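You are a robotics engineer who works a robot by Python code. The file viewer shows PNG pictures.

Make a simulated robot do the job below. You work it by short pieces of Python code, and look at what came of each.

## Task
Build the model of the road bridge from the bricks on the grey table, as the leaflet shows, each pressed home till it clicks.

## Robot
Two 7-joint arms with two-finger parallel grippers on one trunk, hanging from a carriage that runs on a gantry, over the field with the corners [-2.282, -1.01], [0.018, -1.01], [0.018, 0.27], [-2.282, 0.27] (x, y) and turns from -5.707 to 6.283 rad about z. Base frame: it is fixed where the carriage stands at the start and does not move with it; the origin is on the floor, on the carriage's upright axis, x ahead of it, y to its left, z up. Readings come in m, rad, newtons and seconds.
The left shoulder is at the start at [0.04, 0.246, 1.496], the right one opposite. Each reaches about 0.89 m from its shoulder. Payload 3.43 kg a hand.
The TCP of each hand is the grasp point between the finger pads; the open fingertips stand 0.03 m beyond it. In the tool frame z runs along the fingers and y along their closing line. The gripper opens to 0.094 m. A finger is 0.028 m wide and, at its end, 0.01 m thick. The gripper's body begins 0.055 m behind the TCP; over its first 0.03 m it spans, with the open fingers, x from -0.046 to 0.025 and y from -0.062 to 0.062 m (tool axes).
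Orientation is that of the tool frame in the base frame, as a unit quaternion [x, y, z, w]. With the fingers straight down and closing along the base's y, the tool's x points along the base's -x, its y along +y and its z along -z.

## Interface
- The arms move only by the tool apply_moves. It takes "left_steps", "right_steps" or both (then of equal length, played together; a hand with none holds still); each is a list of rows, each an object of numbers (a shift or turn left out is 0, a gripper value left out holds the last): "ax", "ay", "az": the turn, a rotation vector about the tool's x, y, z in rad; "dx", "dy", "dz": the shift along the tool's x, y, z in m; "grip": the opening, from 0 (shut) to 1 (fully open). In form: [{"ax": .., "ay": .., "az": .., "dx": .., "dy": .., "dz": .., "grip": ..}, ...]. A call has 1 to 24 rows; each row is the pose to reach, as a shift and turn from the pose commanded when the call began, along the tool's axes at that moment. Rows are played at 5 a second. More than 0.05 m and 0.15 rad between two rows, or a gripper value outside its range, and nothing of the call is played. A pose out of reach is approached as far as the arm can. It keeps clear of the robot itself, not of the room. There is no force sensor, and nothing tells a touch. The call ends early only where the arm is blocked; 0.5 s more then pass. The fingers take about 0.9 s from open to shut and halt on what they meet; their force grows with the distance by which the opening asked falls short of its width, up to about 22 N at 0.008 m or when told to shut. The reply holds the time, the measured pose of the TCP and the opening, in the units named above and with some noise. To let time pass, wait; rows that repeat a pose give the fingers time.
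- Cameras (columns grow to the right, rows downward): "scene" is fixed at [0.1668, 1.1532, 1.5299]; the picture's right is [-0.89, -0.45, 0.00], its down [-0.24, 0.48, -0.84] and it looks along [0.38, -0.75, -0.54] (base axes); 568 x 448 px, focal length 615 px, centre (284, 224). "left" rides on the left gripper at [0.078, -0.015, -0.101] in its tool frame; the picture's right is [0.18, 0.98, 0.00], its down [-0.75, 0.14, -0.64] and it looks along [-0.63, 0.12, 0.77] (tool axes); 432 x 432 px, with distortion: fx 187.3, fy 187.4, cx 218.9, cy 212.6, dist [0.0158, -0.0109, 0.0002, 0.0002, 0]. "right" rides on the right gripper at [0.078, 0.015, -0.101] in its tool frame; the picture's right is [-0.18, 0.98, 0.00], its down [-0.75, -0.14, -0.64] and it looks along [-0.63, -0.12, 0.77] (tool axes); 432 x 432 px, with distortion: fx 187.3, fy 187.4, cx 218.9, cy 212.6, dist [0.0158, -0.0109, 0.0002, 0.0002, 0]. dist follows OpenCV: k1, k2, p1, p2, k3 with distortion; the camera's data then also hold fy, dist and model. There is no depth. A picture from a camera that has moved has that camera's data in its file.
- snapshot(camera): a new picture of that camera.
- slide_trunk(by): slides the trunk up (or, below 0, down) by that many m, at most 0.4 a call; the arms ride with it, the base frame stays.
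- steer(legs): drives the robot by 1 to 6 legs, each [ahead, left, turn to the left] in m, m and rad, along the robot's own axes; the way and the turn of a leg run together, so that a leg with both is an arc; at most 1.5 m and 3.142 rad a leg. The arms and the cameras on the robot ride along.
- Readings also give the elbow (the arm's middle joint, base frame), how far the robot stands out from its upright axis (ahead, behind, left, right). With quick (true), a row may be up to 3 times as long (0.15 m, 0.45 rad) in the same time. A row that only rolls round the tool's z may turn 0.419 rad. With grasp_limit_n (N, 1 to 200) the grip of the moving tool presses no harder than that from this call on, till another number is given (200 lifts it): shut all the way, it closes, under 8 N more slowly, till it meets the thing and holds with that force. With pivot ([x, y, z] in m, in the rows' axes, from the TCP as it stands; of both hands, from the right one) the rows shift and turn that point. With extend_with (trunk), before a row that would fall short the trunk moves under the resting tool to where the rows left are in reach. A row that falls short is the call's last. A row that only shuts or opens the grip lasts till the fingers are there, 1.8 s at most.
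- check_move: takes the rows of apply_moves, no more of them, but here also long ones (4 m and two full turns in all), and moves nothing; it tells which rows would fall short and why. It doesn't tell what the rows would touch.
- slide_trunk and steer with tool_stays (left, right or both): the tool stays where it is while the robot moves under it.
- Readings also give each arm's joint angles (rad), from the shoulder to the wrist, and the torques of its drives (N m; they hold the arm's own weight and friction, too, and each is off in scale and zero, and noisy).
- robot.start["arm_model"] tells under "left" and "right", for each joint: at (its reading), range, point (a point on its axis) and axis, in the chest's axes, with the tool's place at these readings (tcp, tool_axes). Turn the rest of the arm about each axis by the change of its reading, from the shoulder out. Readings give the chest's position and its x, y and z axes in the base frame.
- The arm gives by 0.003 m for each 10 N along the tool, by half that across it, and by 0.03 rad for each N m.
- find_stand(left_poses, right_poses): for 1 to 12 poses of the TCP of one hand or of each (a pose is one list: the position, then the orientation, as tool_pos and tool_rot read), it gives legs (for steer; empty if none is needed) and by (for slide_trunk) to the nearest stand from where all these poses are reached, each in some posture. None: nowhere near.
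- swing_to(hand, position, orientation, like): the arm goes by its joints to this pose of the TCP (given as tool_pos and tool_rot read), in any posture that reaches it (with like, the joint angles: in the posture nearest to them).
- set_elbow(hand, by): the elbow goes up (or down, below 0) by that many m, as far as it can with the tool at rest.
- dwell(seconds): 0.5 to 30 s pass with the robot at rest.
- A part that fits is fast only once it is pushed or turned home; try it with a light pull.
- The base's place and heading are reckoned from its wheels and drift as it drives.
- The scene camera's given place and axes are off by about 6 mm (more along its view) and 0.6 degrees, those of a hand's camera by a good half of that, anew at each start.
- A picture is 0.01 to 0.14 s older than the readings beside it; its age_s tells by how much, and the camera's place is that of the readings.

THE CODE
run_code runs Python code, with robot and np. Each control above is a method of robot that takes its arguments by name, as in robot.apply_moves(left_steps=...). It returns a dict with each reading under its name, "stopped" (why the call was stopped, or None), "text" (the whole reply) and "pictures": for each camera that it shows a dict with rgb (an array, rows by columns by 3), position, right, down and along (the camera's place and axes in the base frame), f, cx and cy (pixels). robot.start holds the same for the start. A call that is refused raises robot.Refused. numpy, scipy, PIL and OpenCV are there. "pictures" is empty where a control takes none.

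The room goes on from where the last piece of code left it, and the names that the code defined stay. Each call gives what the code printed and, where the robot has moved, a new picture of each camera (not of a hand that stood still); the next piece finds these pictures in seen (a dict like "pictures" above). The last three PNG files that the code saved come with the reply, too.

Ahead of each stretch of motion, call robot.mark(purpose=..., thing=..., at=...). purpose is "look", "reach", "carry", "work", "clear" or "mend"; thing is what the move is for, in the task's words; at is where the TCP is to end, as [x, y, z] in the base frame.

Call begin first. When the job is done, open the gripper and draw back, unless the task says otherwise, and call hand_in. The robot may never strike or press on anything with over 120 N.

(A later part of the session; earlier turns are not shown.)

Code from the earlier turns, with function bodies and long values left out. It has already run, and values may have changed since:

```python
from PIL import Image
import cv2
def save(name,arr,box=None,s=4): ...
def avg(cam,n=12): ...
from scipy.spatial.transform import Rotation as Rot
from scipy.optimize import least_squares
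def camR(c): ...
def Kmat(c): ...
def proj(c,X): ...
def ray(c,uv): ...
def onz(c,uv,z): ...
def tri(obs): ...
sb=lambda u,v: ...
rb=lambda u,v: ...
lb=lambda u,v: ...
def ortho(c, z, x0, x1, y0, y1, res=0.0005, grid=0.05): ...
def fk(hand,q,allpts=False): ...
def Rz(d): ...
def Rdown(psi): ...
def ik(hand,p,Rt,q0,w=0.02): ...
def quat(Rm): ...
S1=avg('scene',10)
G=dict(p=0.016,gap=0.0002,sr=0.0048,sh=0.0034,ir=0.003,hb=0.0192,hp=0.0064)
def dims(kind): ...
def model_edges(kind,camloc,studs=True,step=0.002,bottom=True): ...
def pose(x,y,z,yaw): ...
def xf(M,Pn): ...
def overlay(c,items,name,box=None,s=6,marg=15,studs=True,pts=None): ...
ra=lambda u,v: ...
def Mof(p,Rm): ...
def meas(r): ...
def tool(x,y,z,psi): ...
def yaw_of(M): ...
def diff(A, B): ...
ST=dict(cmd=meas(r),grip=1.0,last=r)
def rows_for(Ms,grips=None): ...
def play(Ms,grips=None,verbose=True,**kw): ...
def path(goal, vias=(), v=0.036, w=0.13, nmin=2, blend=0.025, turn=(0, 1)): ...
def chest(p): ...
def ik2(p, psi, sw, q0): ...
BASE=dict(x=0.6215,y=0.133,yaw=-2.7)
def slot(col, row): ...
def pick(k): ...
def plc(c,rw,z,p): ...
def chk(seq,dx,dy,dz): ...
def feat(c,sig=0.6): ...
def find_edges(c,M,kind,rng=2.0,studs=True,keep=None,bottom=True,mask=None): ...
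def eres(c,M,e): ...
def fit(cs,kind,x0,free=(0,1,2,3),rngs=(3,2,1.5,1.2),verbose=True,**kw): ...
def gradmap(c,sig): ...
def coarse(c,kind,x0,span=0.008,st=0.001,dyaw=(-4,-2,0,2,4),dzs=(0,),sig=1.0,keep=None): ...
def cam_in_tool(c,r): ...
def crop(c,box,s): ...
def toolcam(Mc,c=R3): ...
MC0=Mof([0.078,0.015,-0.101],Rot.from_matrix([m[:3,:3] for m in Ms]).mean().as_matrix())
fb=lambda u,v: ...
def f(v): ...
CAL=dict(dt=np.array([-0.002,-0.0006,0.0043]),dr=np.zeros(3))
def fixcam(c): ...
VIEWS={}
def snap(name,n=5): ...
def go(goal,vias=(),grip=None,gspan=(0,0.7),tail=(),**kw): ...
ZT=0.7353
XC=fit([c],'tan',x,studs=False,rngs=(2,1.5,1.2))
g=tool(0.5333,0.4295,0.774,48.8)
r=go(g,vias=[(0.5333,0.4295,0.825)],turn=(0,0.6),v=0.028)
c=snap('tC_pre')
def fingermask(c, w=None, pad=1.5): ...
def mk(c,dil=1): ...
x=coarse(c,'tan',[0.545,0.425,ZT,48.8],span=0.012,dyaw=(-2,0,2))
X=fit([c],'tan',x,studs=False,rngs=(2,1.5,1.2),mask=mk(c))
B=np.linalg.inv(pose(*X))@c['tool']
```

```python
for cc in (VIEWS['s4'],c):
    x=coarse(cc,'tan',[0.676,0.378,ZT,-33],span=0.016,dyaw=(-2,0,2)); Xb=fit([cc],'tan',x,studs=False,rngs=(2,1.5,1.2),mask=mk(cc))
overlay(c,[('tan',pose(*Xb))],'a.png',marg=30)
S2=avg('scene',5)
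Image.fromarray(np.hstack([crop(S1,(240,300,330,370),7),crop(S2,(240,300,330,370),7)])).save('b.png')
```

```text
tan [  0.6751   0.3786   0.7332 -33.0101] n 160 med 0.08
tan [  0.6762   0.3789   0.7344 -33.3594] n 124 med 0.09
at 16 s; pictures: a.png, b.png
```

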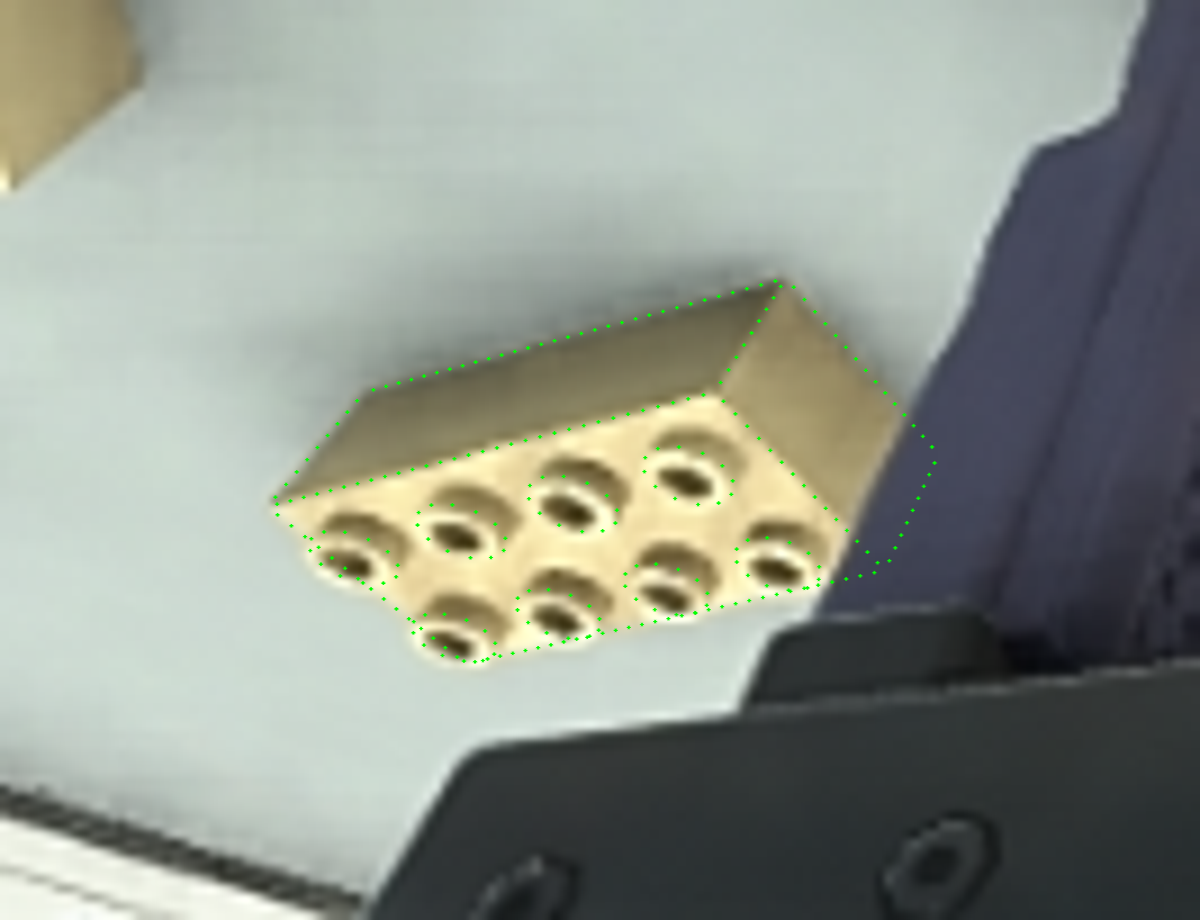

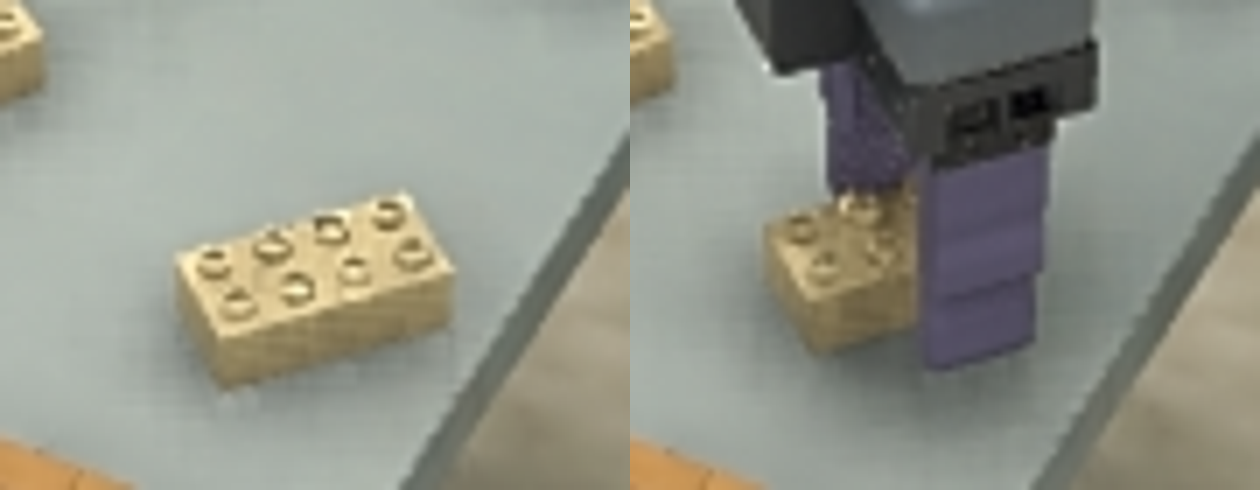

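```python
g=tool(0.5492,0.4235,0.803,50.2)
robot.mark(purpose='mend',thing='tan brick',at=g[:3,3].tolist())
C=ST['cmd']
Ms=[tool(0.5340,0.4297,0.792,48.8),tool(0.5345,0.4297,0.802,48.8),tool(0.540,0.4275,0.804,49.4),g]
print(robot.check_move(right_steps=rows_for(Ms))['text'])
r=play(Ms)
c=snap('tC_h')
x=coarse(c,'tan',X,span=0.004,dyaw=(-2,0,2)); X=fit([c],'tan',x,studs=False,rngs=(2,1.5,1.2),mask=mk(c))
overlay(c,[('tan',pose(*X))],'a.png',marg=40)
```

```text
every row is in reach
t 17.6 stopped None {"right joints allow a turn about the tool's z of": [4.363, -3.84]} pos [0.5499, 0.4235, 0.8033] yaw 50.41 w 0.0541 meas-cmd [0.7 0.  0.3] [-0.05  0.1   0.21]
   q [0.082, 0.019, 0.67, 1.552, -0.553, -1.639, 0.147] tau [10.58, 5.28, -0.19, 9.76, -0.08, -0.09, -0.09] chest z 1.3376
tC_h tool [0.5497 0.4238 0.8031] yaw 50.38 tool-cmd [0.48 0.26 0.12] [-0.03 -0.05  0.18]
tan [ 0.5474  0.4237  0.7366 49.3343] n 107 med 0.08
at 18 s; pictures: scene, right, a.png
```

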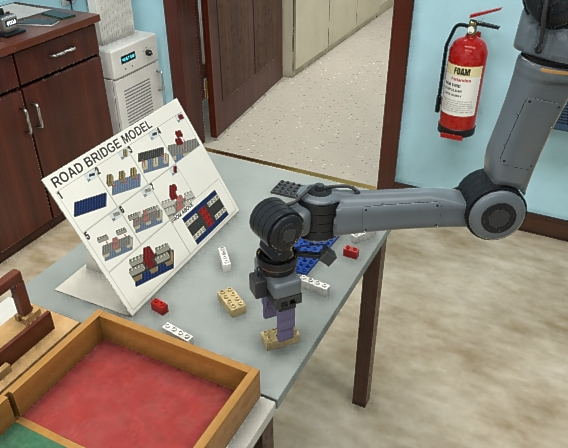

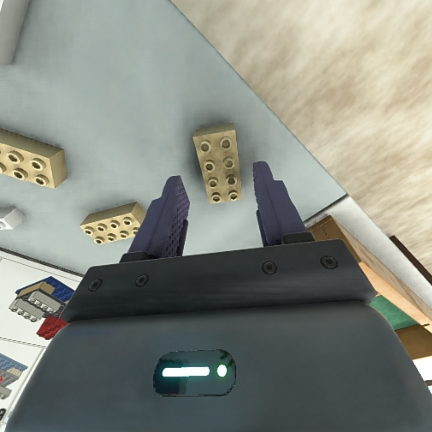

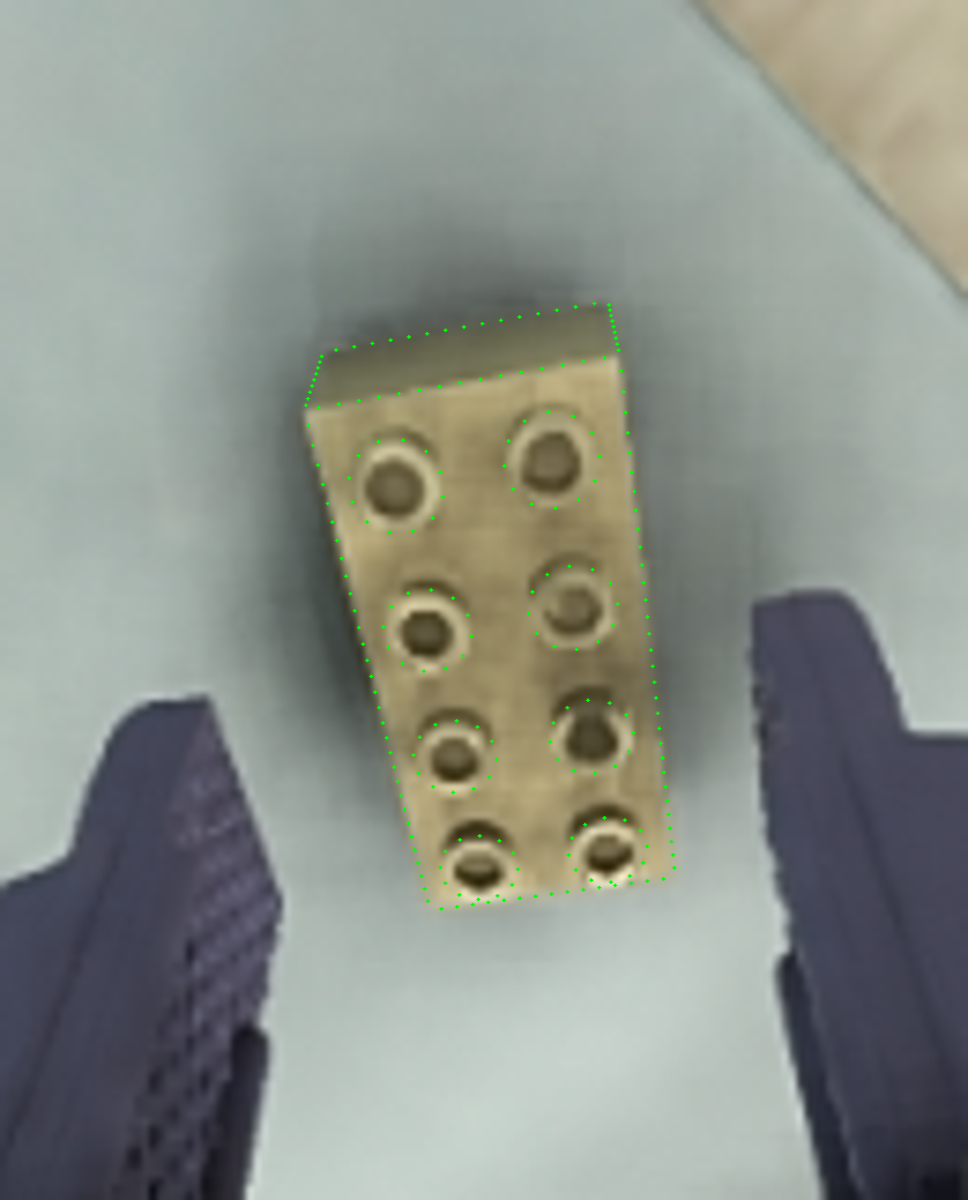

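```python
def corr(goal,c):
    # command that puts the real tool at goal, given the offset seen in view c
    E=c['tool']@np.linalg.inv(c['cmd']); M=goal.copy()
    M[:3,3]=goal[:3,3]-(c['tool'][:3,3]-c['cmd'][:3,3]); M[:3,:3]=E[:3,:3].T@goal[:3,:3]; return M
g=corr(tool(X[0],X[1],0.7735,X[3]),c)
robot.mark(purpose='reach',thing='tan brick',at=g[:3,3].tolist())
r=go(g,nmin=3,grip=0.45,gspan=(0.3,1),tail=[(None,0.0)])
c=snap('tC_g')
x=coarse(c,'tan',X,span=0.003,dyaw=(0,)); X=fit([c],'tan',x,studs=False,rngs=(2,1.5,1.2),mask=mk(c))
overlay(c,[('tan',pose(*X))],'a.png',marg=40)
print((np.linalg.inv(c['tool'])@pose(*X)).round(4))
```

```text
t 19.1 stopped None {"right joints allow a turn about the tool's z of": [5.76, -4.712]} pos [0.5471, 0.4222, 0.7734] yaw 49.29 w 0.0309 meas-cmd [ 0.21 -1.23  0.02] [-0.03 -0.05  0.13]
   q [0.058, 0.056, 0.62, 1.471, -0.52, -1.548, 0.18] tau [10.14, 5.05, 0.42, 9.71, -0.03, -0.13, -0.12] chest z 1.3376
tC_g tool [0.5475 0.4219 0.7733] yaw 49.29 tool-cmd [ 0.62 -1.54 -0.12] [-0.18 -0.03  0.14]
tan [ 0.5486  0.4222  0.7355 49.5447] n 63 med 0.13
[[-1.00e+00  4.40e-03  2.10e-03 -1.00e-03]
 [ 4.40e-03  1.00e+00 -1.40e-03 -5.00e-04]
 [-2.10e-03 -1.40e-03 -1.00e+00  3.78e-02]
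 [ 0.00e+00  0.00e+00  0.00e+00  1.00e+00]]
at 19 s; pictures: scene, right, a.png
```

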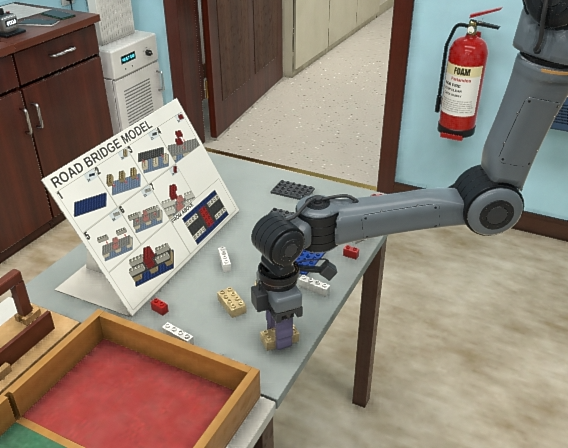

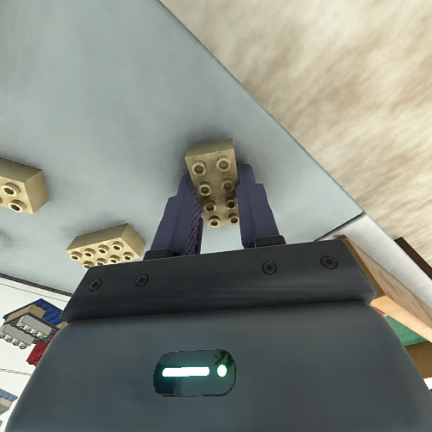

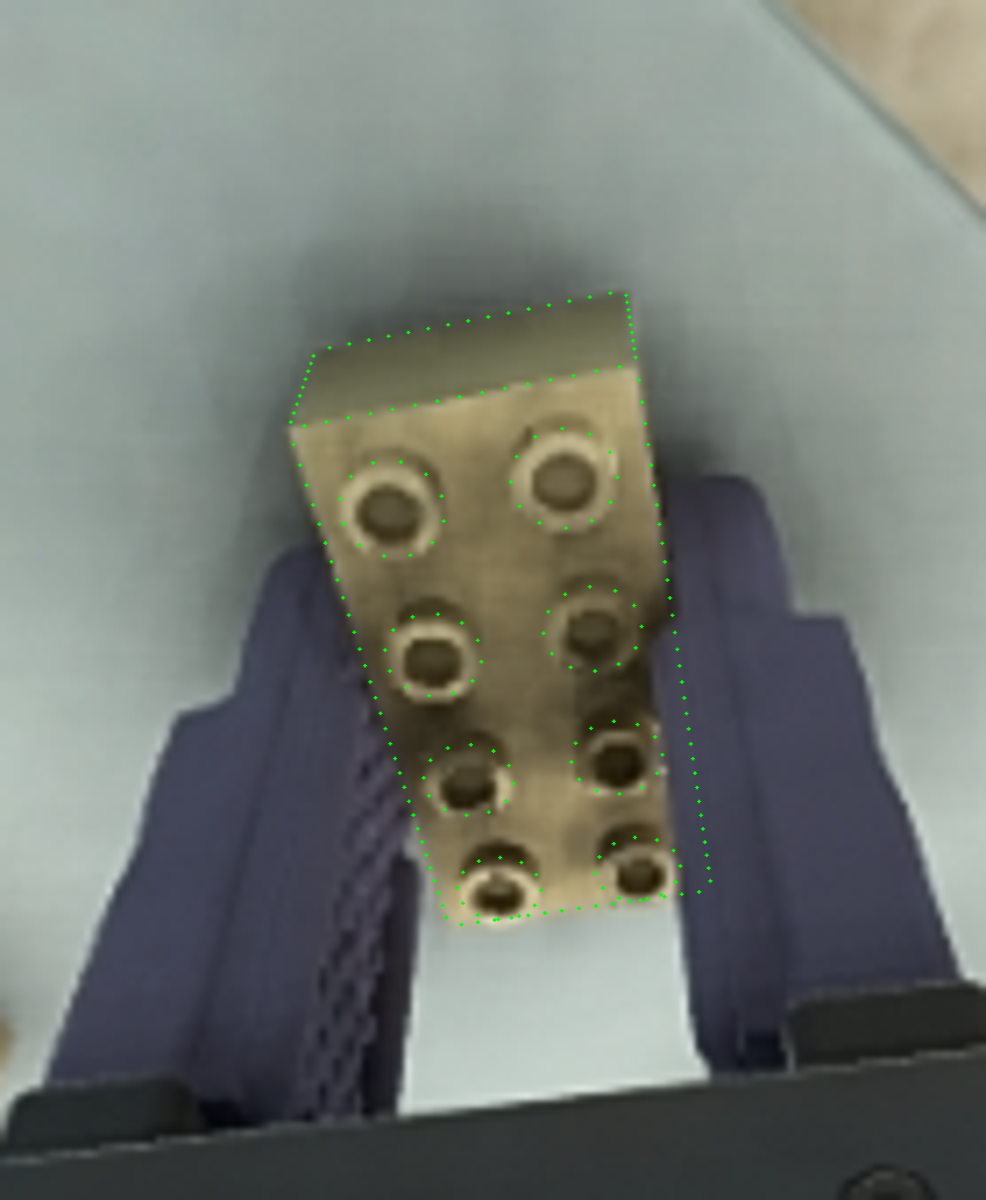

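```python
HELD=np.linalg.inv(c['tool'])@pose(*X)
BASE.update(x=0.6245,y=0.134,yaw=-2.5)
sx,sy=slot(10.5,2.5)
g=tool(sx,sy,0.80,BASE['yaw'])
robot.mark(purpose='carry',thing='tan brick',at=[sx,sy,0.78])
p0=ST['cmd'][:3,3]
r=go(g,vias=[(p0[0],p0[1],0.835),(sx,sy,0.835)],turn=(0.15,0.85),v=0.03)
c=snap('p1_h')
XB=[BASE['x'],BASE['y'],0.7355,87.5]
overlay(c,[('base',pose(*XB)),('tan',c['tool']@HELD)],'a.png')
```

```text
t 21.8 stopped None {"right joints allow a turn about the tool's z of": [4.189, -4.363]} pos [0.6268, 0.213, 0.7994] yaw -2.52 w 0.031 meas-cmd [-1.19 -0.92 -0.6 ] [-0.23  0.12 -0.02]
   q [0.04, 0.065, 1.136, 1.545, -0.253, -1.621, 0.302] tau [5.47, 9.29, 0.41, 10.04, -0.09, -0.04, -0.15] chest z 1.3376
p1_h tool [0.6271 0.2129 0.7971] yaw -2.58 tool-cmd [-0.92 -1.04 -2.86] [-0.24  0.1  -0.08]
at 22 s; pictures: scene, right, a.png
```

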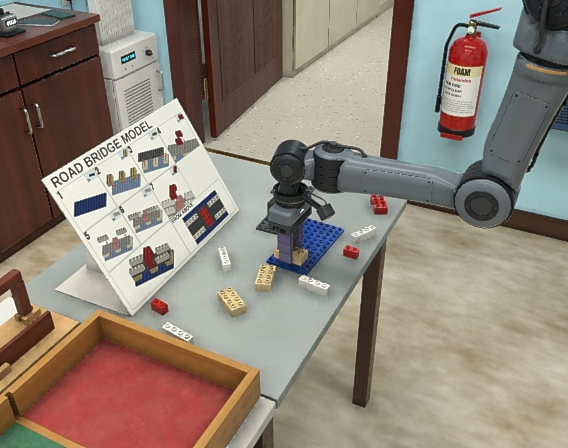

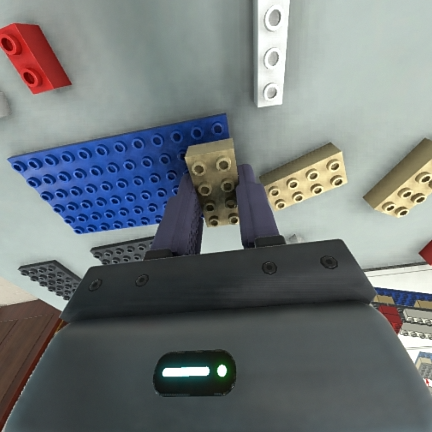

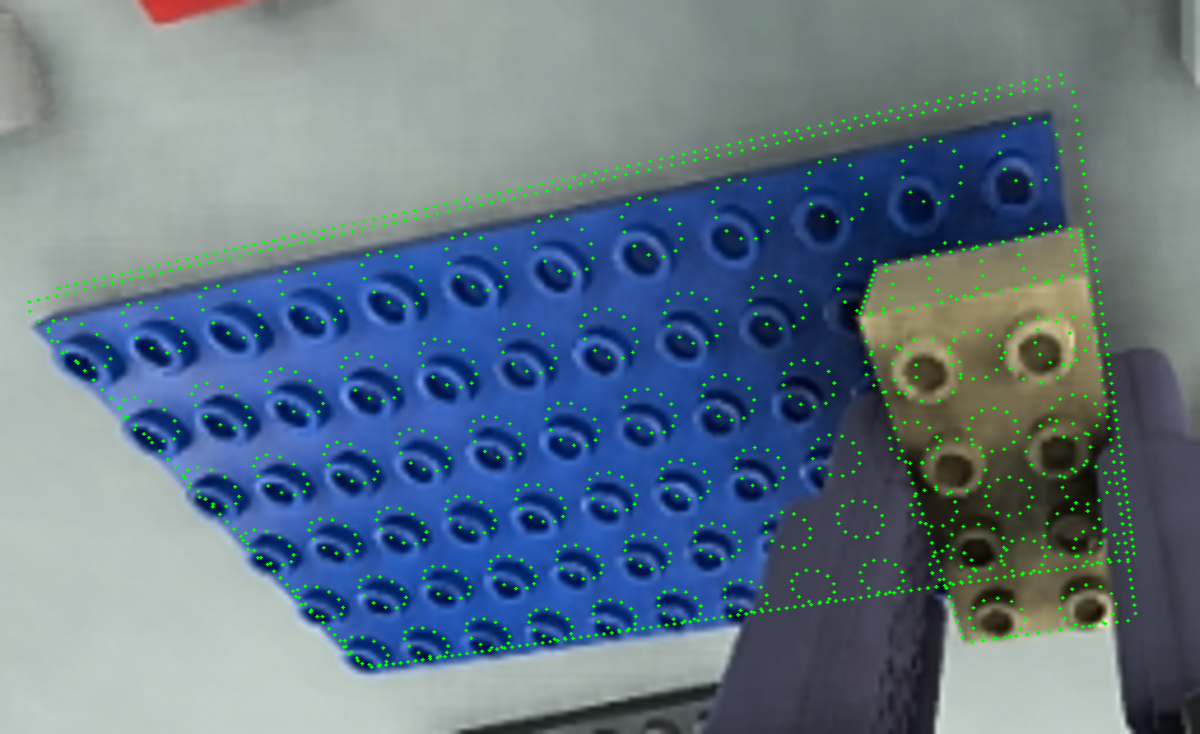

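```python
G.update(sh=0.004,sr=0.0047,ir=0.003,hbase=0.0045)
def model_edges(kind,camloc,studs=True,step=0.002,bottom=True):
    nx,ny,h=dims(kind); p=G['p']; a=nx*p/2-G['gap']/2; b=ny*p/2-G['gap']/2
    Pn=[];Tn=[];Ty=[]
    def seg(A,B,ty):
        A=np.array(A,float);B=np.array(B,float);L=np.linalg.norm(B-A); n=max(int(L/step),1)
        for t in np.linspace(min(0.0015/L,.5),max(1-0.0015/L,.5),n): Pn.append(A+(B-A)*t);Tn.append((B-A)/L);Ty.append(ty)
    C=[(-a,-b),(a,-b),(a,b),(-a,b)]; vis=[camloc[1]<-b,camloc[0]>a,camloc[1]>b,camloc[0]<-a]
    for i in range(4):
        A=C[i];B=C[(i+1)%4]
        seg((*A,h),(*B,h),1 if vis[i] else 0)
        if vis[i] and bottom: seg((*A,0),(*B,0),2)
        if (vis[i] or vis[i-1]) and h>0.01: seg((*A,0),(*A,h),3)
    if studs:
        for i in range(nx):
            for j in range(ny):
                cx=(i-(nx-1)/2)*p; cy=(j-(ny-1)/2)*p
                az=np.arctan2(camloc[1]-cy,camloc[0]-cx)
                for t in np.arange(12)*np.pi/6:
                    u=np.array([np.cos(t+az),np.sin(t+az),0]); tg=np.array([-u[1],u[0],0])
                    Pn.append(np.array([cx,cy,h+G['sh']])+G['ir']*u);Tn.append(tg);Ty.append(5)
                    if studs=='all':
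                        Pn.append(np.array([cx,cy,h+G['sh']])+G['sr']*u);Tn.append(tg);Ty.append(4)
                        if np.cos(t)>0.4: Pn.append(np.array([cx,cy,h])+G['sr']*u);Tn.append(tg);Ty.append(6)
    return np.array(Pn),np.array(Tn),np.array(Ty)
def hidden(Xw,cam,items,own=None,pad=0.001):
    # is the way from the point to the camera blocked by a part (box or studs)?
    hid=np.zeros(len(Xw),bool)
    for k,(kind,M) in enumerate(items):
        Mi=np.linalg.inv(M); Pn=xf(Mi,Xw); D=xf(Mi,cam[None])-Pn; D/=np.linalg.norm(D,axis=1)[:,None]
        nx,ny,h=dims(kind); p=G['p']
        if k!=own:
            lo=np.array([-nx*p/2-pad,-ny*p/2-pad,0]);hi=np.array([nx*p/2+pad,ny*p/2+pad,h])
            t1=(lo-Pn)/(D+1e-12);t2=(hi-Pn)/(D+1e-12); tn=np.minimum(t1,t2).max(1);tf=np.maximum(t1,t2).min(1)
            hid|=(tf>np.maximum(tn,0)+1e-5)&(tf>0.003)
        for z in (h+G['sh'],h+G['sh']/2):
            t=(z-Pn[:,2])/D[:,2]; Q=Pn+D*t[:,None]
            i=np.clip(np.rint(Q[:,0]/p+(nx-1)/2),0,nx-1); j=np.clip(np.rint(Q[:,1]/p+(ny-1)/2),0,ny-1)
            dd=np.hypot(Q[:,0]-(i-(nx-1)/2)*p,Q[:,1]-(j-(ny-1)/2)*p)
            own_stud=np.hypot(Pn[:,0]-(i-(nx-1)/2)*p,Pn[:,1]-(j-(ny-1)/2)*p)<G['sr']+2e-4
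            hid|=(t>1e-4)&(dd<G['sr']+0.0007)&~(own_stud&(k==own))
    return hid
def fingerhid(Xw,c,pad=0.0012):
    Mi=np.linalg.inv(c['tool']); Pn=xf(Mi,Xw); D=xf(Mi,c['position'][None])-Pn; D/=np.linalg.norm(D,axis=1)[:,None]
    hid=np.zeros(len(Xw),bool); w=c['w']
    for sg in (-1,1):
        for z0,z1,th in ((0.03,0.006,0.0105),(0.009,-0.06,0.018)):
            ys=sorted([sg*(w/2-pad),sg*(w/2+th+pad)])
            lo=np.array([-0.014-pad,ys[0],z1]);hi=np.array([0.014+pad,ys[1],z0+pad])
            t1=(lo-Pn)/(D+1e-12);t2=(hi-Pn)/(D+1e-12); tn=np.minimum(t1,t2).max(1);tf=np.maximum(t1,t2).min(1)
            hid|=(tf>np.maximum(tn,0))
    U=proj(c,Xw); hid|=U[:,1]>272-U[:,0]*42/431
    hid|=((Xw-c['position'])@c['along'])<0.03
    return hid
def d6(v,ctr):
    D=np.eye(4); D[:3,:3]=Rot.from_rotvec(np.radians(v[3:])).as_matrix(); D[:3,3]=ctr-D[:3,:3]@ctr+np.array(v[:3])*1e-3; return D
def scene_edges(c,items,idx,rg,studs=True,bottom=True):
    out=[]
    for k in idx:
        kind,M=items[k]
        out.append(find_edges(c,M,kind,rg,studs=studs,bottom=bottom,mask=lambda Xw,U,Ty:~(hidden(Xw,c['position'],items,k)|fingerhid(Xw,c))))
    return out
def fit6(c,items,idx,free=range(6),rngs=(2,1.5,1.0,1.0),studs=True,bottom=True,prior=None,verbose=True,name=''):
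    # moves the items idx together; returns the new items and the motion
    items=list(items); free=list(free); Dt=np.eye(4); ctr=items[idx[0]][1][:3,3].copy(); tot=np.zeros(6)
    for rg in rngs:
        es=scene_edges(c,items,idx,rg,studs,bottom)
        def f(v):
            y=np.zeros(6); y[free]=v; D=d6(y,ctr)
            res=[eres(c,D@items[k][1],e) for k,e in zip(idx,es) if len(e['P'])]
            if prior is not None: res.append((tot+y)*np.array(prior))
            return np.concatenate(res)
        s=least_squares(f,np.zeros(len(free)),loss='cauchy',f_scale=0.3)
        y=np.zeros(6); y[free]=s.x; D=d6(y,ctr); Dt=D@Dt; tot+=y; ctr=xf(D,ctr[None])[0]
        for k in idx: items[k]=(items[k][0],D@items[k][1])
    if verbose: print(name,'moved',tot.round(2),'n',len(s.fun),'med %.2f'%np.median(np.abs(s.fun)),'->',show(items[idx[0]][1]))
    return items,Dt
def show(M):
    e=Rot.from_matrix(M[:3,:3]).as_euler('ZYX',degrees=True); return '[%.4f %.4f %.4f] yaw %.2f pitch %.2f roll %.2f'%(*M[:3,3],*e)
def overlay(c,items,name,idx=None,box=None,marg=15,studs=True,size=1200):
    U=[]
    for k,(kind,M) in enumerate(items):
        if idx is not None and k not in idx: continue
        Pn,Tn,Ty=model_edges(kind,xf(np.linalg.inv(M),c['position'][None])[0],studs=studs); Xw=xf(M,Pn)
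        ok=~hidden(Xw,c['position'],items,k,pad=0)
        if 'tool' in c: ok&=~fingerhid(Xw,c,0)
        U.append(proj(c,Xw[ok]))
    U=np.vstack(U)
    if box is None: box=(int(max(U[:,0].min()-marg,0)),int(max(U[:,1].min()-marg,0)),int(min(U[:,0].max()+marg,c['rgb'].shape[1])),int(min(U[:,1].max()+marg,c['rgb'].shape[0])))
    s=min(12,size/max(box[2]-box[0],box[3]-box[1]))
    im=Image.fromarray(c['rgb']).crop(box); W=int(im.width*s);Hh=int(im.height*s); sx=W/im.width; sy=Hh/im.height
    im=np.array(im.resize((W,Hh),Image.BICUBIC))
    for u in U: cv2.circle(im,(int(((u[0]-box[0]+.5)*sx-.5)*16),int(((u[1]-box[1]+.5)*sy-.5)*16)),16,(0,255,0),-1,cv2.LINE_AA,4)
    if name: Image.fromarray(im).save(name)
    return im
x=coarse(c,'base',[0.628,0.131,0.7355,87.5],span=0.006,dyaw=(-1,0,1),dzs=(-0.002,0,0.002),keep=lambda Pn,Ty:(Pn[:,0]<0.03)|(Pn[:,1]>0.03))
print(x)
items=[('base',pose(*x)),('tan',c['tool']@HELD)]
items,_=fit6(c,items,[0],studs=False,rngs=(3,2,1.5),free=(0,1,2,5))
items,_=fit6(c,items,[0])
items,_=fit6(c,items,[1])
overlay(c,items,'a.png',studs='all'); overlay(c,items,'b.png',box=(150,100,260,235),studs='all')
```

```text
[np.float64(0.628), np.float64(0.13), 0.7355, 87.5]
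 moved [ 0.17 -0.02  0.33  0.    0.    0.07] n 251 med 0.42 -> [0.6282 0.1300 0.7358] yaw 87.57 pitch 0.00 roll 0.00
 moved [ 0.23  0.03  1.18  0.45  0.39 -0.22] n 841 med 0.22 -> [0.6284 0.1300 0.7370] yaw 87.36 pitch -0.43 roll 0.41
 moved [-0.58  0.34  1.25  0.49  0.44  0.04] n 174 med 0.19 -> [0.6274 0.2125 0.7606] yaw -2.29 pitch 0.43 roll 0.31
at 22 s; pictures: a.png, b.png
```

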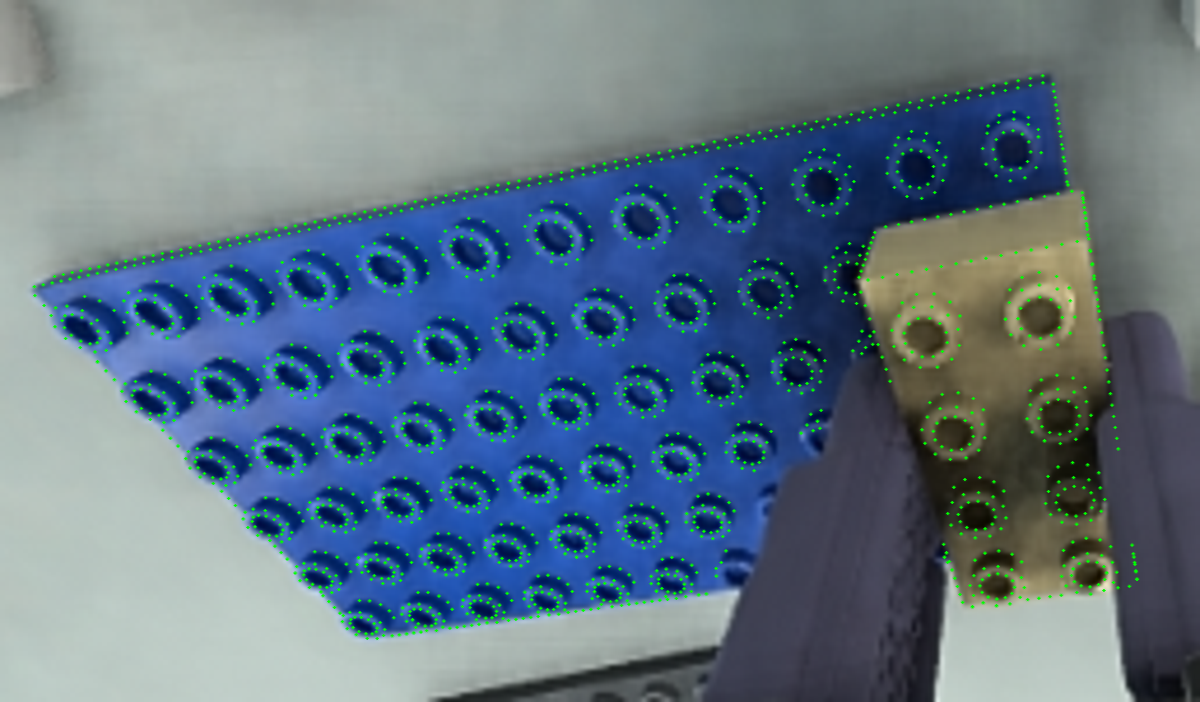

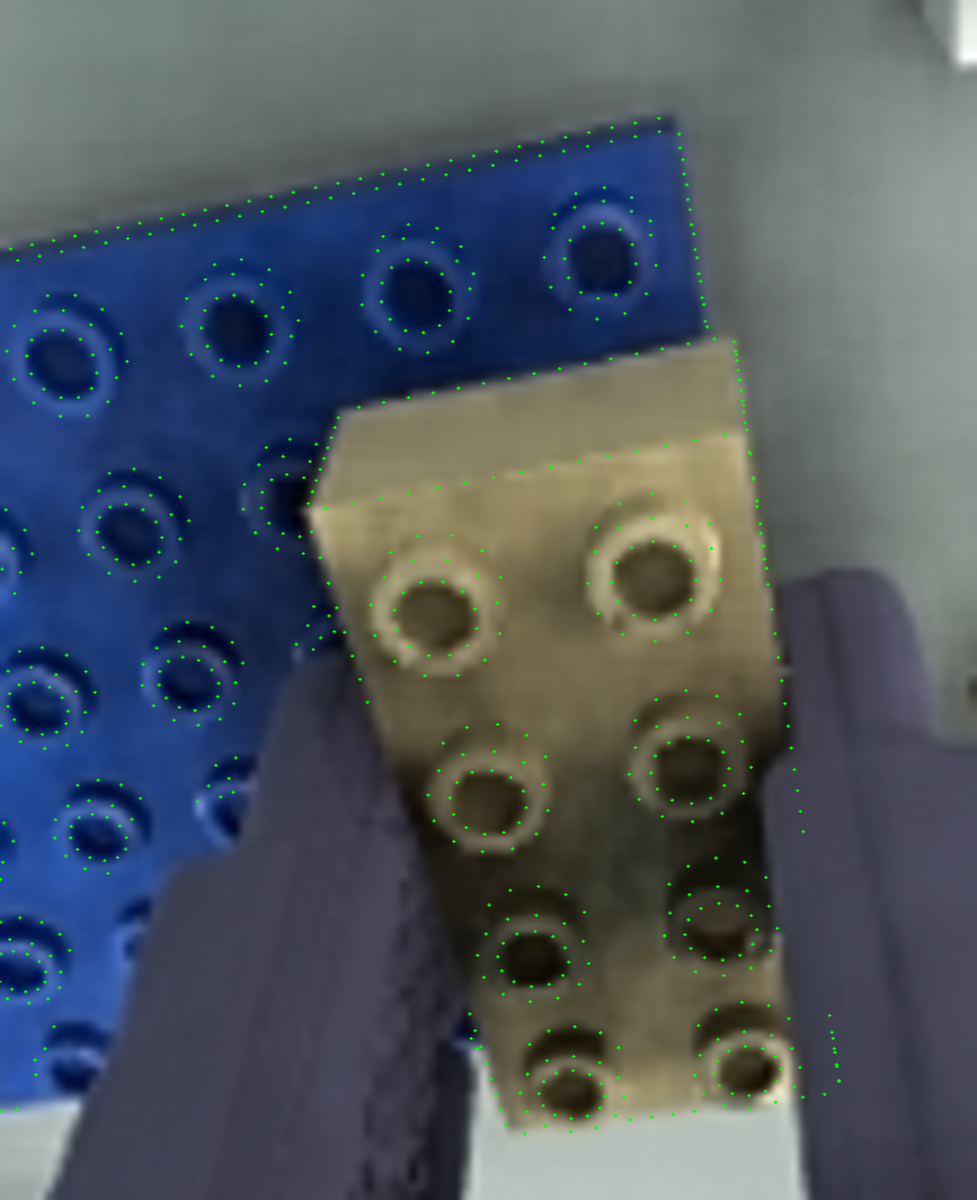

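```python
def geomfit(data,rg=1.0,keys=('sh','ir','sr','h','gap')):
    # data: list of (cam, items, index)
    E=[scene_edges(c,it,[k],rg,'all')[0] for c,it,k in data]
    def PP(kind,e,gv):
        nx,ny,h=dims(kind); p=G['p']; Pn=e['P'].copy(); Ty=e['Ty']; g=dict(zip(keys,np.array(gv)*1e-3))
        ci=np.c_[(np.rint(Pn[:,0]/p+(nx-1)/2)-(nx-1)/2)*p,(np.rint(Pn[:,1]/p+(ny-1)/2)-(ny-1)/2)*p]
        u=Pn[:,:2]-ci; u/=np.linalg.norm(u,axis=1)[:,None]+1e-9
        Pn[:,:2]+=u*((Ty==5)*g.get('ir',0)+((Ty==4)|(Ty==6))*g.get('sr',0))[:,None]
        Pn[:,2]+=((Ty==4)|(Ty==5))*g.get('sh',0)-(Ty==2)*g.get('h',0)
        a=nx*p/2-G['gap']/2;b=ny*p/2-G['gap']/2
        Pn[:,0]-=(Ty<4)*(np.abs(np.abs(e['P'][:,0])-a)<1e-6)*np.sign(Pn[:,0])*g.get('gap',0)/2
        Pn[:,1]-=(Ty<4)*(np.abs(np.abs(e['P'][:,1])-b)<1e-6)*np.sign(Pn[:,1])*g.get('gap',0)/2
        return Pn
    n=len(keys)
    def f(v):
        out=[]
        for i,((c,it,k),e) in enumerate(zip(data,E)):
            kind,M=it[k]; D=d6(v[n+6*i:n+6*i+6],M[:3,3]); e2=dict(e); e2['P']=PP(kind,e,v[:n]); out.append(eres(c,D@M,e2))
        return np.concatenate(out)
    s=least_squares(f,np.zeros(n+6*len(data)),loss='cauchy',f_scale=0.3)
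    print(dict(zip(keys,s.x[:n].round(2))),'med %.3f'%np.median(np.abs(s.fun)),s.x[n:].reshape(-1,6).round(2).tolist())
geomfit([(c,items,0)])
dat=[(c,items,1)]
for nm,x0 in (('s4',XC),('s4',[0.6751,0.3786,0.7335,-33]),('tC_pre',[0.6762,0.3789,0.7344,-33.3]),('tC_h',[0.5474,0.4237,0.7366,49.3])):
    it,_=fit6(VIEWS[nm],[('tan',pose(*x0))],[0],name=nm); dat.append((VIEWS[nm],it,0))
x=coarse(c,'tan',[0.648,0.279,0.736,-71],span=0.008,dyaw=(-4,-2,0,2,4))
it,_=fit6(c,[('tan',pose(*x))],[0],name='tanA'); dat.append((c,it,0)); XA=it[0][1]
geomfit(dat)
```

```text
{'sh': np.float64(0.04), 'ir': np.float64(-0.26), 'sr': np.float64(-0.03), 'h': np.float64(1.99), 'gap': np.float64(0.54)} med 0.131 [[0.03, 0.03, 0.1, -0.04, -0.1, -0.02]]
s4 moved [-0.44  0.1   0.89  0.08  0.43 -0.14] n 256 med 0.10 -> [0.5331 0.4299 0.7349] yaw 48.76 pitch 0.22 roll 0.38
s4 moved [-0.41 -0.04 -0.07 -0.45  0.5  -0.04] n 245 med 0.10 -> [0.6747 0.3786 0.7334] yaw -33.05 pitch 0.18 roll -0.65
tC_pre moved [-1.55  0.21  1.13  0.26  0.3   0.22] n 190 med 0.11 -> [0.6746 0.3791 0.7355] yaw -33.07 pitch 0.39 roll 0.05
tC_h moved [-0.14  0.1  -0.    0.31  0.4   0.11] n 196 med 0.10 -> [0.5473 0.4238 0.7366] yaw 49.41 pitch 0.03 roll 0.50
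tanA moved [ 0.45  0.34 -0.61  0.75  0.08  0.51] n 172 med 0.10 -> [0.6515 0.2823 0.7354] yaw -72.49 pitch 0.74 roll 0.14
{'sh': np.float64(0.13), 'ir': np.float64(-0.23), 'sr': np.float64(-0.06), 'h': np.float64(-0.13), 'gap': np.float64(0.24)} med 0.107 [[-0.27, 0.05, 0.33, -0.07, -0.18, -0.03], [-0.52, -0.02, 1.04, -0.33, -0.03, -0.09], [-1.54, 0.43, 1.21, 0.12, 0.14, 0.04], [-0.84, -0.04, 0.46, -0.16, 0.08, 0.0], [-0.24, -0.43, 0.71, -0.45, -0.17, -0.12], [-0.48, -0.32, 0.74, -0.24, -0.19, -0.1]]
at 22 s; pictures: none, as the robot has not moved
```

```python
G.update(sh=0.0041,ir=0.00275,sr=0.00465,gap=0.0005,hbase=0.0064)
def slotM(col,row,z,yaw): # pose in the base plate's frame (x along its length = +y of the room)
    return pose((col-5.5)*0.016,-(row-2.5)*0.016,z,yaw)
items[0]=('base',items[0][1]@pose(0,0,-0.0019,0))
for st in (True,'all'):
    items,_=fit6(c,items,[0],studs=st,rngs=(1.2,1,1)); items,_=fit6(c,items,[1],studs=st,rngs=(1.2,1,1))
    tgt=items[0][1]@slotM(10.5,2.5,0.0064,-90)
    print('target',show(tgt),' held-target',*diff(items[1][1],tgt))
    print(' held in tool',(np.linalg.inv(c['tool'])@items[1][1])[:3].round(4).tolist())
```

```text
moved [ 0.12 -0.06 -0.06 -0.14 -0.14 -0.04] n 846 med 0.10 -> [0.6285 0.1300 0.7350] yaw 87.32 pitch -0.30 roll 0.26
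 moved [-0.36  0.07  0.5  -0.09 -0.1  -0.06] n 174 med 0.13 -> [0.6271 0.2125 0.7611] yaw -2.35 pitch 0.33 roll 0.22
target [0.6323 0.2098 0.7419] yaw -2.68 pitch 0.26 roll 0.30  held-target [-5.2   2.71 19.26] [-0.08  0.07  0.33]
 held in tool [[-1.0, 0.004, -0.0042, -0.0001], [0.004, 1.0, -0.0081, -0.0002], [0.0041, -0.0081, -1.0, 0.036]]
 moved [ 0.01 -0.06 -0.09  0.    0.03 -0.01] n 1596 med 0.11 -> [0.6285 0.1299 0.7350] yaw 87.32 pitch -0.30 roll 0.30
 moved [ 0.04 -0.02 -0.06 -0.02 -0.07  0.03] n 286 med 0.10 -> [0.6271 0.2125 0.7611] yaw -2.32 pitch 0.26 roll 0.20
target [0.6323 0.2098 0.7418] yaw -2.68 pitch 0.30 roll 0.30  held-target [-5.17  2.75 19.29] [-0.1  -0.04  0.36]
 held in tool [[-1.0, 0.0045, -0.003, -0.0001], [0.0045, 1.0, -0.0077, -0.0002], [0.0029, -0.0077, -1.0, 0.0361]]
at 22 s; pictures: none, as the robot has not moved
```

```python
def step_to(items,k,tgt,dz):
    # commanded pose that brings held item k to dz above tgt (x, y and yaw only, plus height)
    Hh=items[k][1]; dp,dr=diff(tgt,Hh); C=ST['cmd']
    D=d6([dp[0],dp[1],dp[2]+dz*1000,0,0,dr[2]],Hh[:3,3]-c['tool'][:3,3]+C[:3,3]); return D@C
def measure(name,items,held,tslot,asm=None,prev=None,pic=True,rngs=(2.5,1.5,1,1),hfree=range(6)):
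    global c
    prev=c; c=snap(name); items=list(items); asm=asm or [k for k in range(len(items)) if k!=held]
    items[held]=(items[held][0],c['tool']@np.linalg.inv(prev['tool'])@items[held][1])
    items,_=fit6(c,items,asm,studs=False,rngs=(3,2),free=(0,1,2,5),verbose=False)
    items,_=fit6(c,items,asm,studs='all',rngs=rngs,name='model')
    items,_=fit6(c,items,[held],studs='all',rngs=(1.5,1,1),name='held',free=hfree)
    tgt=items[0][1]@tslot
    print('held-target',*diff(items[held][1],tgt),' in tool',(np.linalg.inv(c['tool'])@items[held][1])[:3,3].round(4))
    if pic: overlay(c,items,'a.png',box=(110,80,320,260))
    return items,tgt
TS=slotM(10.5,2.5,0.0064,-90)
r=go(step_to(items,1,tgt,0.0065),nmin=3)
items,tgt=measure('p1_b',items,1,TS)
```

```text
t 22.7 stopped None {"right joints allow a turn about the tool's z of": [5.411, -5.585]} pos [0.6332, 0.2118, 0.7874] yaw -2.52 w 0.031 meas-cmd [0.04 0.63 0.19] [-0.23  0.12  0.34]
   q [0.04, 0.086, 1.134, 1.491, -0.25, -1.587, 0.3] tau [5.53, 9.39, 0.22, 9.97, -0.02, -0.1, -0.11] chest z 1.3376
p1_b tool [0.6319 0.2114 0.7883] yaw -2.61 tool-cmd [-1.28  0.25  1.14] [-0.19  0.09  0.25]
model moved [-0.11 -0.1   0.46  0.06 -0.02 -0.02] n 1608 med 0.11 -> [0.6272 0.1310 0.7374] yaw 87.30 pitch -0.36 roll 0.28
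held moved [ 0.01 -0.06 -0.05 -0.05  0.02 -0.02] n 289 med 0.11 -> [0.6320 0.2110 0.7522] yaw -2.38 pitch 0.26 roll 0.19
held-target [0.92 0.15 7.87] [-0.17 -0.01  0.32]  in tool [-0.0001 -0.0003  0.0361]
at 23 s; pictures: scene, right, a.png
```

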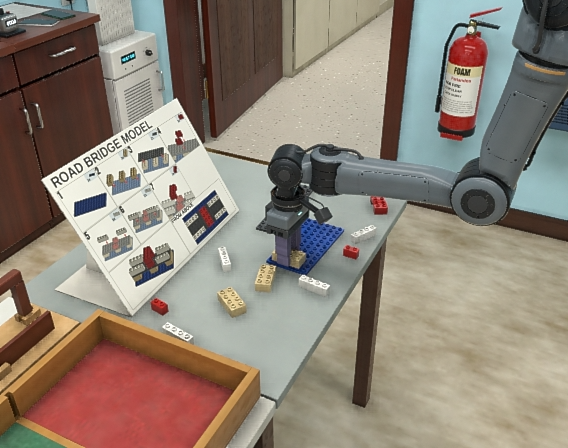

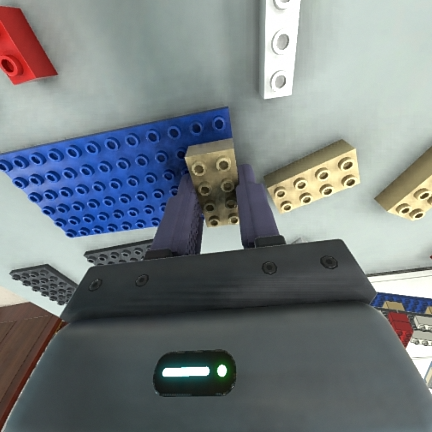

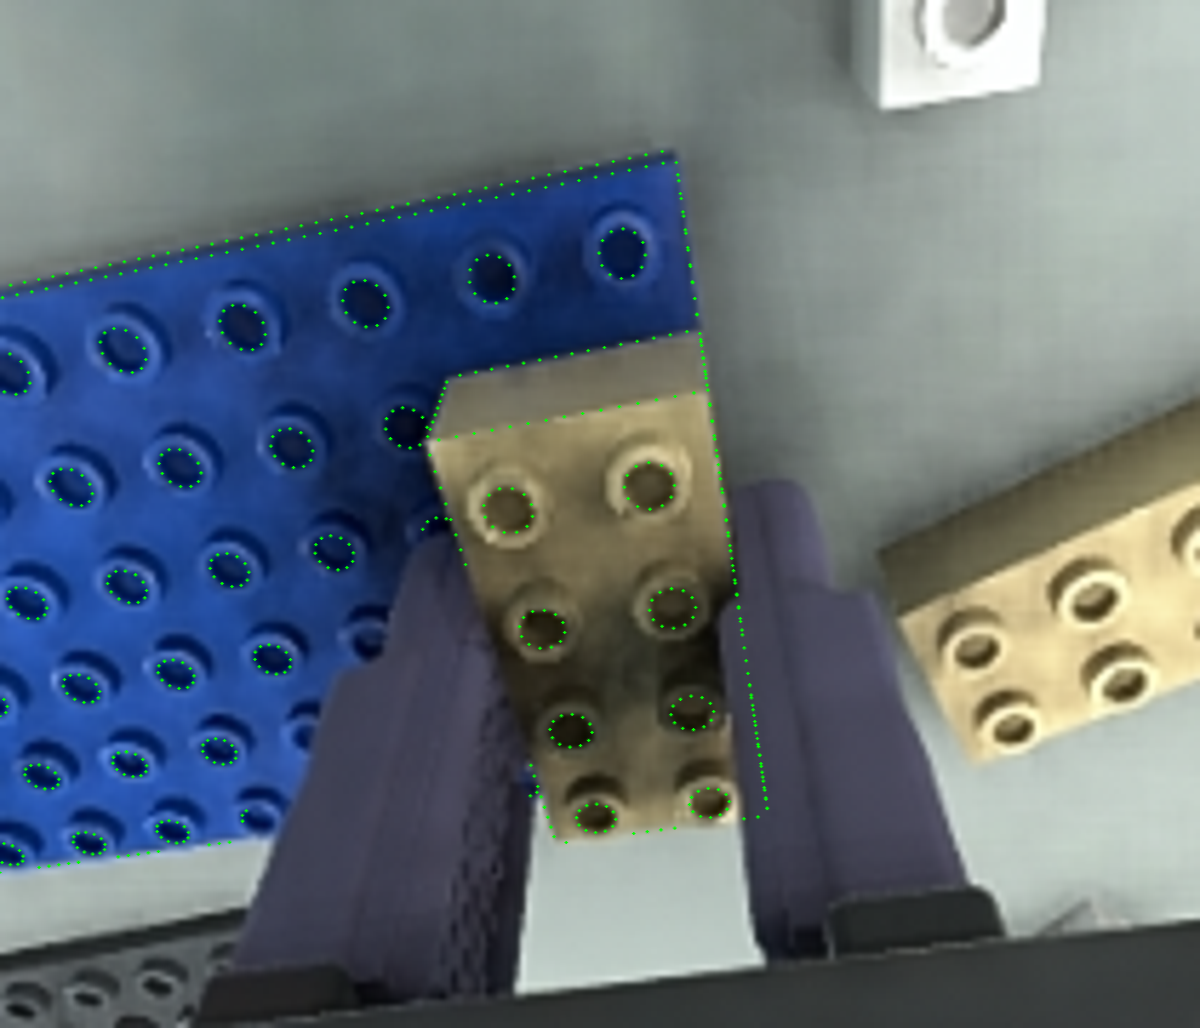

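```python
robot.mark(purpose='work',thing='tan brick',at=[0.632,0.211,0.778])
g1_=step_to(items,1,tgt,0.0055); g2_=step_to(items,1,tgt,0.001)
mid=g2_.copy(); mid[2,3]=(g1_[2,3]+g2_[2,3])/2
r=play([g1_,mid,g2_])
items,tgt=measure('p1_c',items,1,TS)
```

```text
t 23.5 stopped None {"right joints allow a turn about the tool's z of": [5.411, -5.585]} pos [0.6318, 0.2104, 0.7829] yaw -3.09 w 0.031 meas-cmd [-0.44 -0.62  2.56] [-0.23  0.01  0.09]
   q [0.038, 0.086, 1.133, 1.48, -0.244, -1.576, 0.305] tau [5.0, 8.49, 0.61, 6.83, 0.13, 0.45, -0.16] chest z 1.3378
p1_c tool [0.631  0.2096 0.7838] yaw -3.21 tool-cmd [-1.27 -1.42  3.46] [-0.14  0.26 -0.03]
model moved [-0.15 -0.02  0.55  0.05  0.11 -0.02] n 1572 med 0.10 -> [0.6270 0.1293 0.7369] yaw 87.08 pitch -0.40 roll 0.39
held moved [ 0.05 -0.05 -0.02 -0.14 -0.1  -0.06] n 278 med 0.11 -> [0.6310 0.2092 0.7477] yaw -3.04 pitch 0.33 roll 0.10
held-target [-0.18  0.03  3.79] [-0.3  -0.04 -0.12]  in tool [-0.0002 -0.0003  0.0361]
at 24 s; pictures: scene, right, a.png
```

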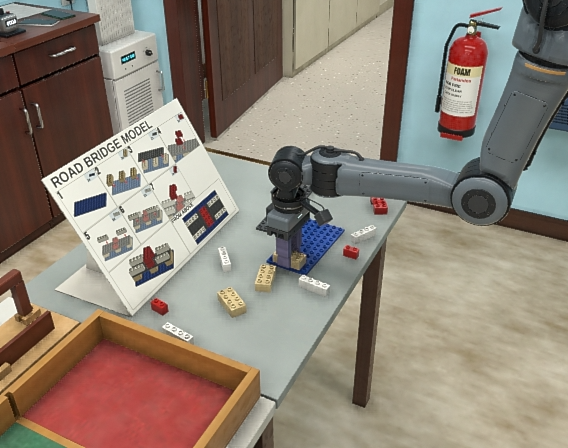

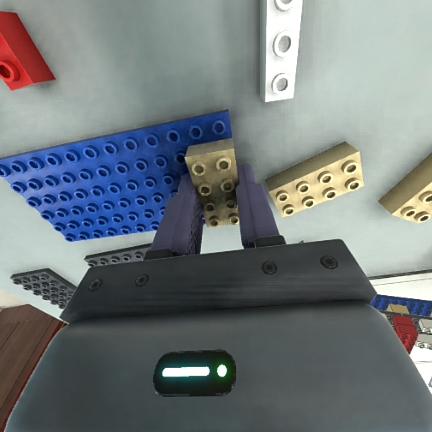

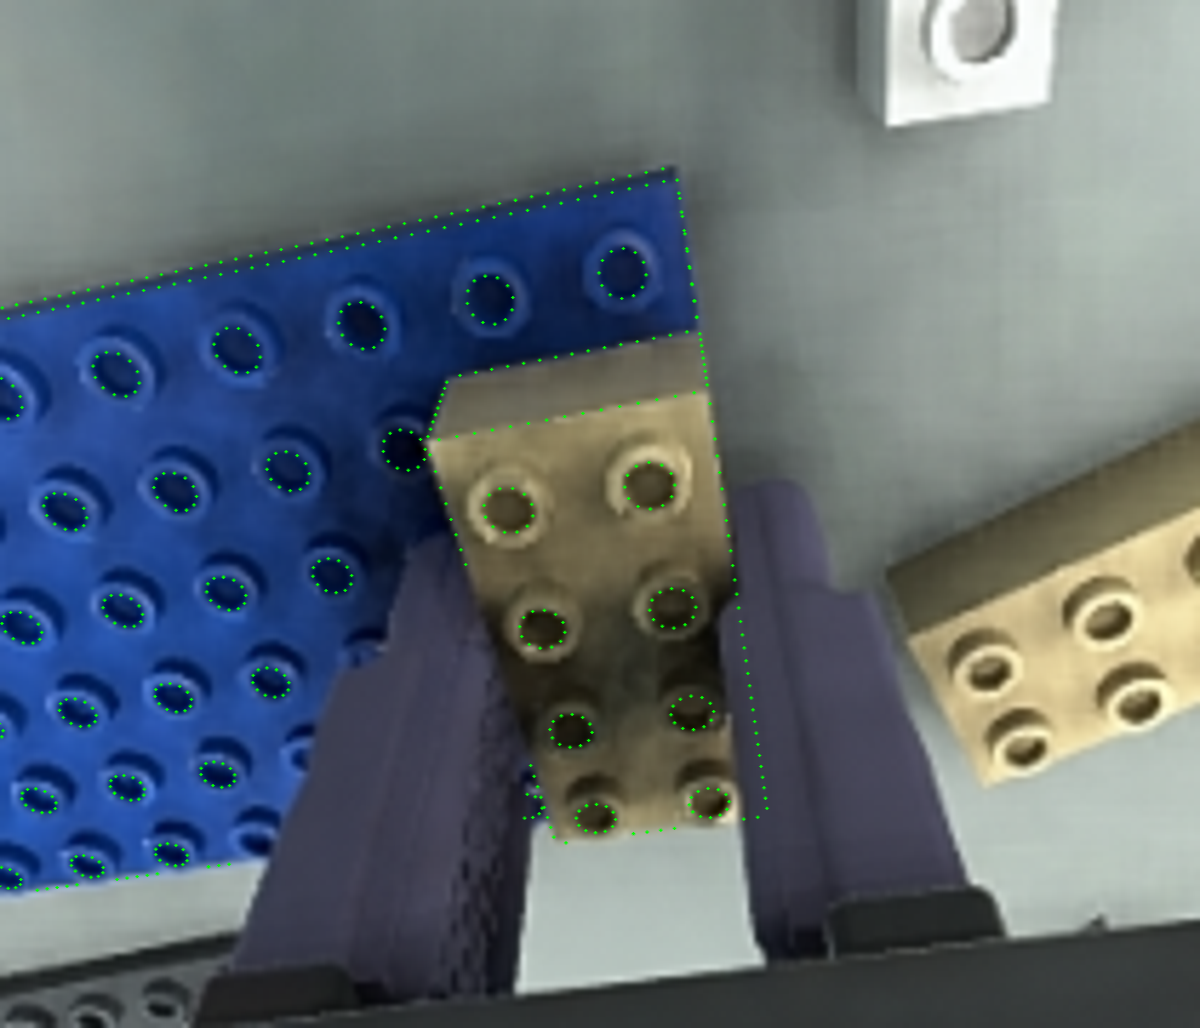

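```python
def dz_rows(dzs):
    out=[]
    for d in dzs:
        M=ST['cmd'].copy(); M[2,3]+=d; out.append(M)
    return out
r=play(dz_rows([-0.0025,-0.005,-0.007]))
items,tgt=measure('p1_d',items,1,TS,rngs=(2,1.5,1,1))
```

```text
t 24.5 stopped None {"right joints allow a turn about the tool's z of": [5.411, -5.411]} pos [0.632, 0.2111, 0.7803] yaw -3.09 w 0.031 meas-cmd [-0.24  0.08  6.96] [-0.23  0.12  0.09]
   q [0.037, 0.089, 1.124, 1.47, -0.239, -1.567, 0.309] tau [3.6, 5.58, -0.45, 4.05, 0.07, 1.15, -0.05] chest z 1.3376
p1_d tool [0.6323 0.2104 0.7802] yaw -3.14 tool-cmd [ 0.03 -0.59  6.88] [-0.34  0.22  0.04]
model moved [ 1.21 -0.21 -0.05 -0.02 -0.01 -0.06] n 1578 med 0.12 -> [0.6285 0.1300 0.7362] yaw 87.15 pitch -0.39 roll 0.38
held moved [ 0.03  0.04 -0.05  0.16  0.01  0.05] n 281 med 0.11 -> [0.6323 0.2099 0.7440] yaw -2.92 pitch 0.30 roll 0.06
held-target [-0.15  0.1   0.86] [-0.33 -0.06 -0.08]  in tool [-0.0002 -0.0003  0.0362]
at 24 s; pictures: scene, a.png
```

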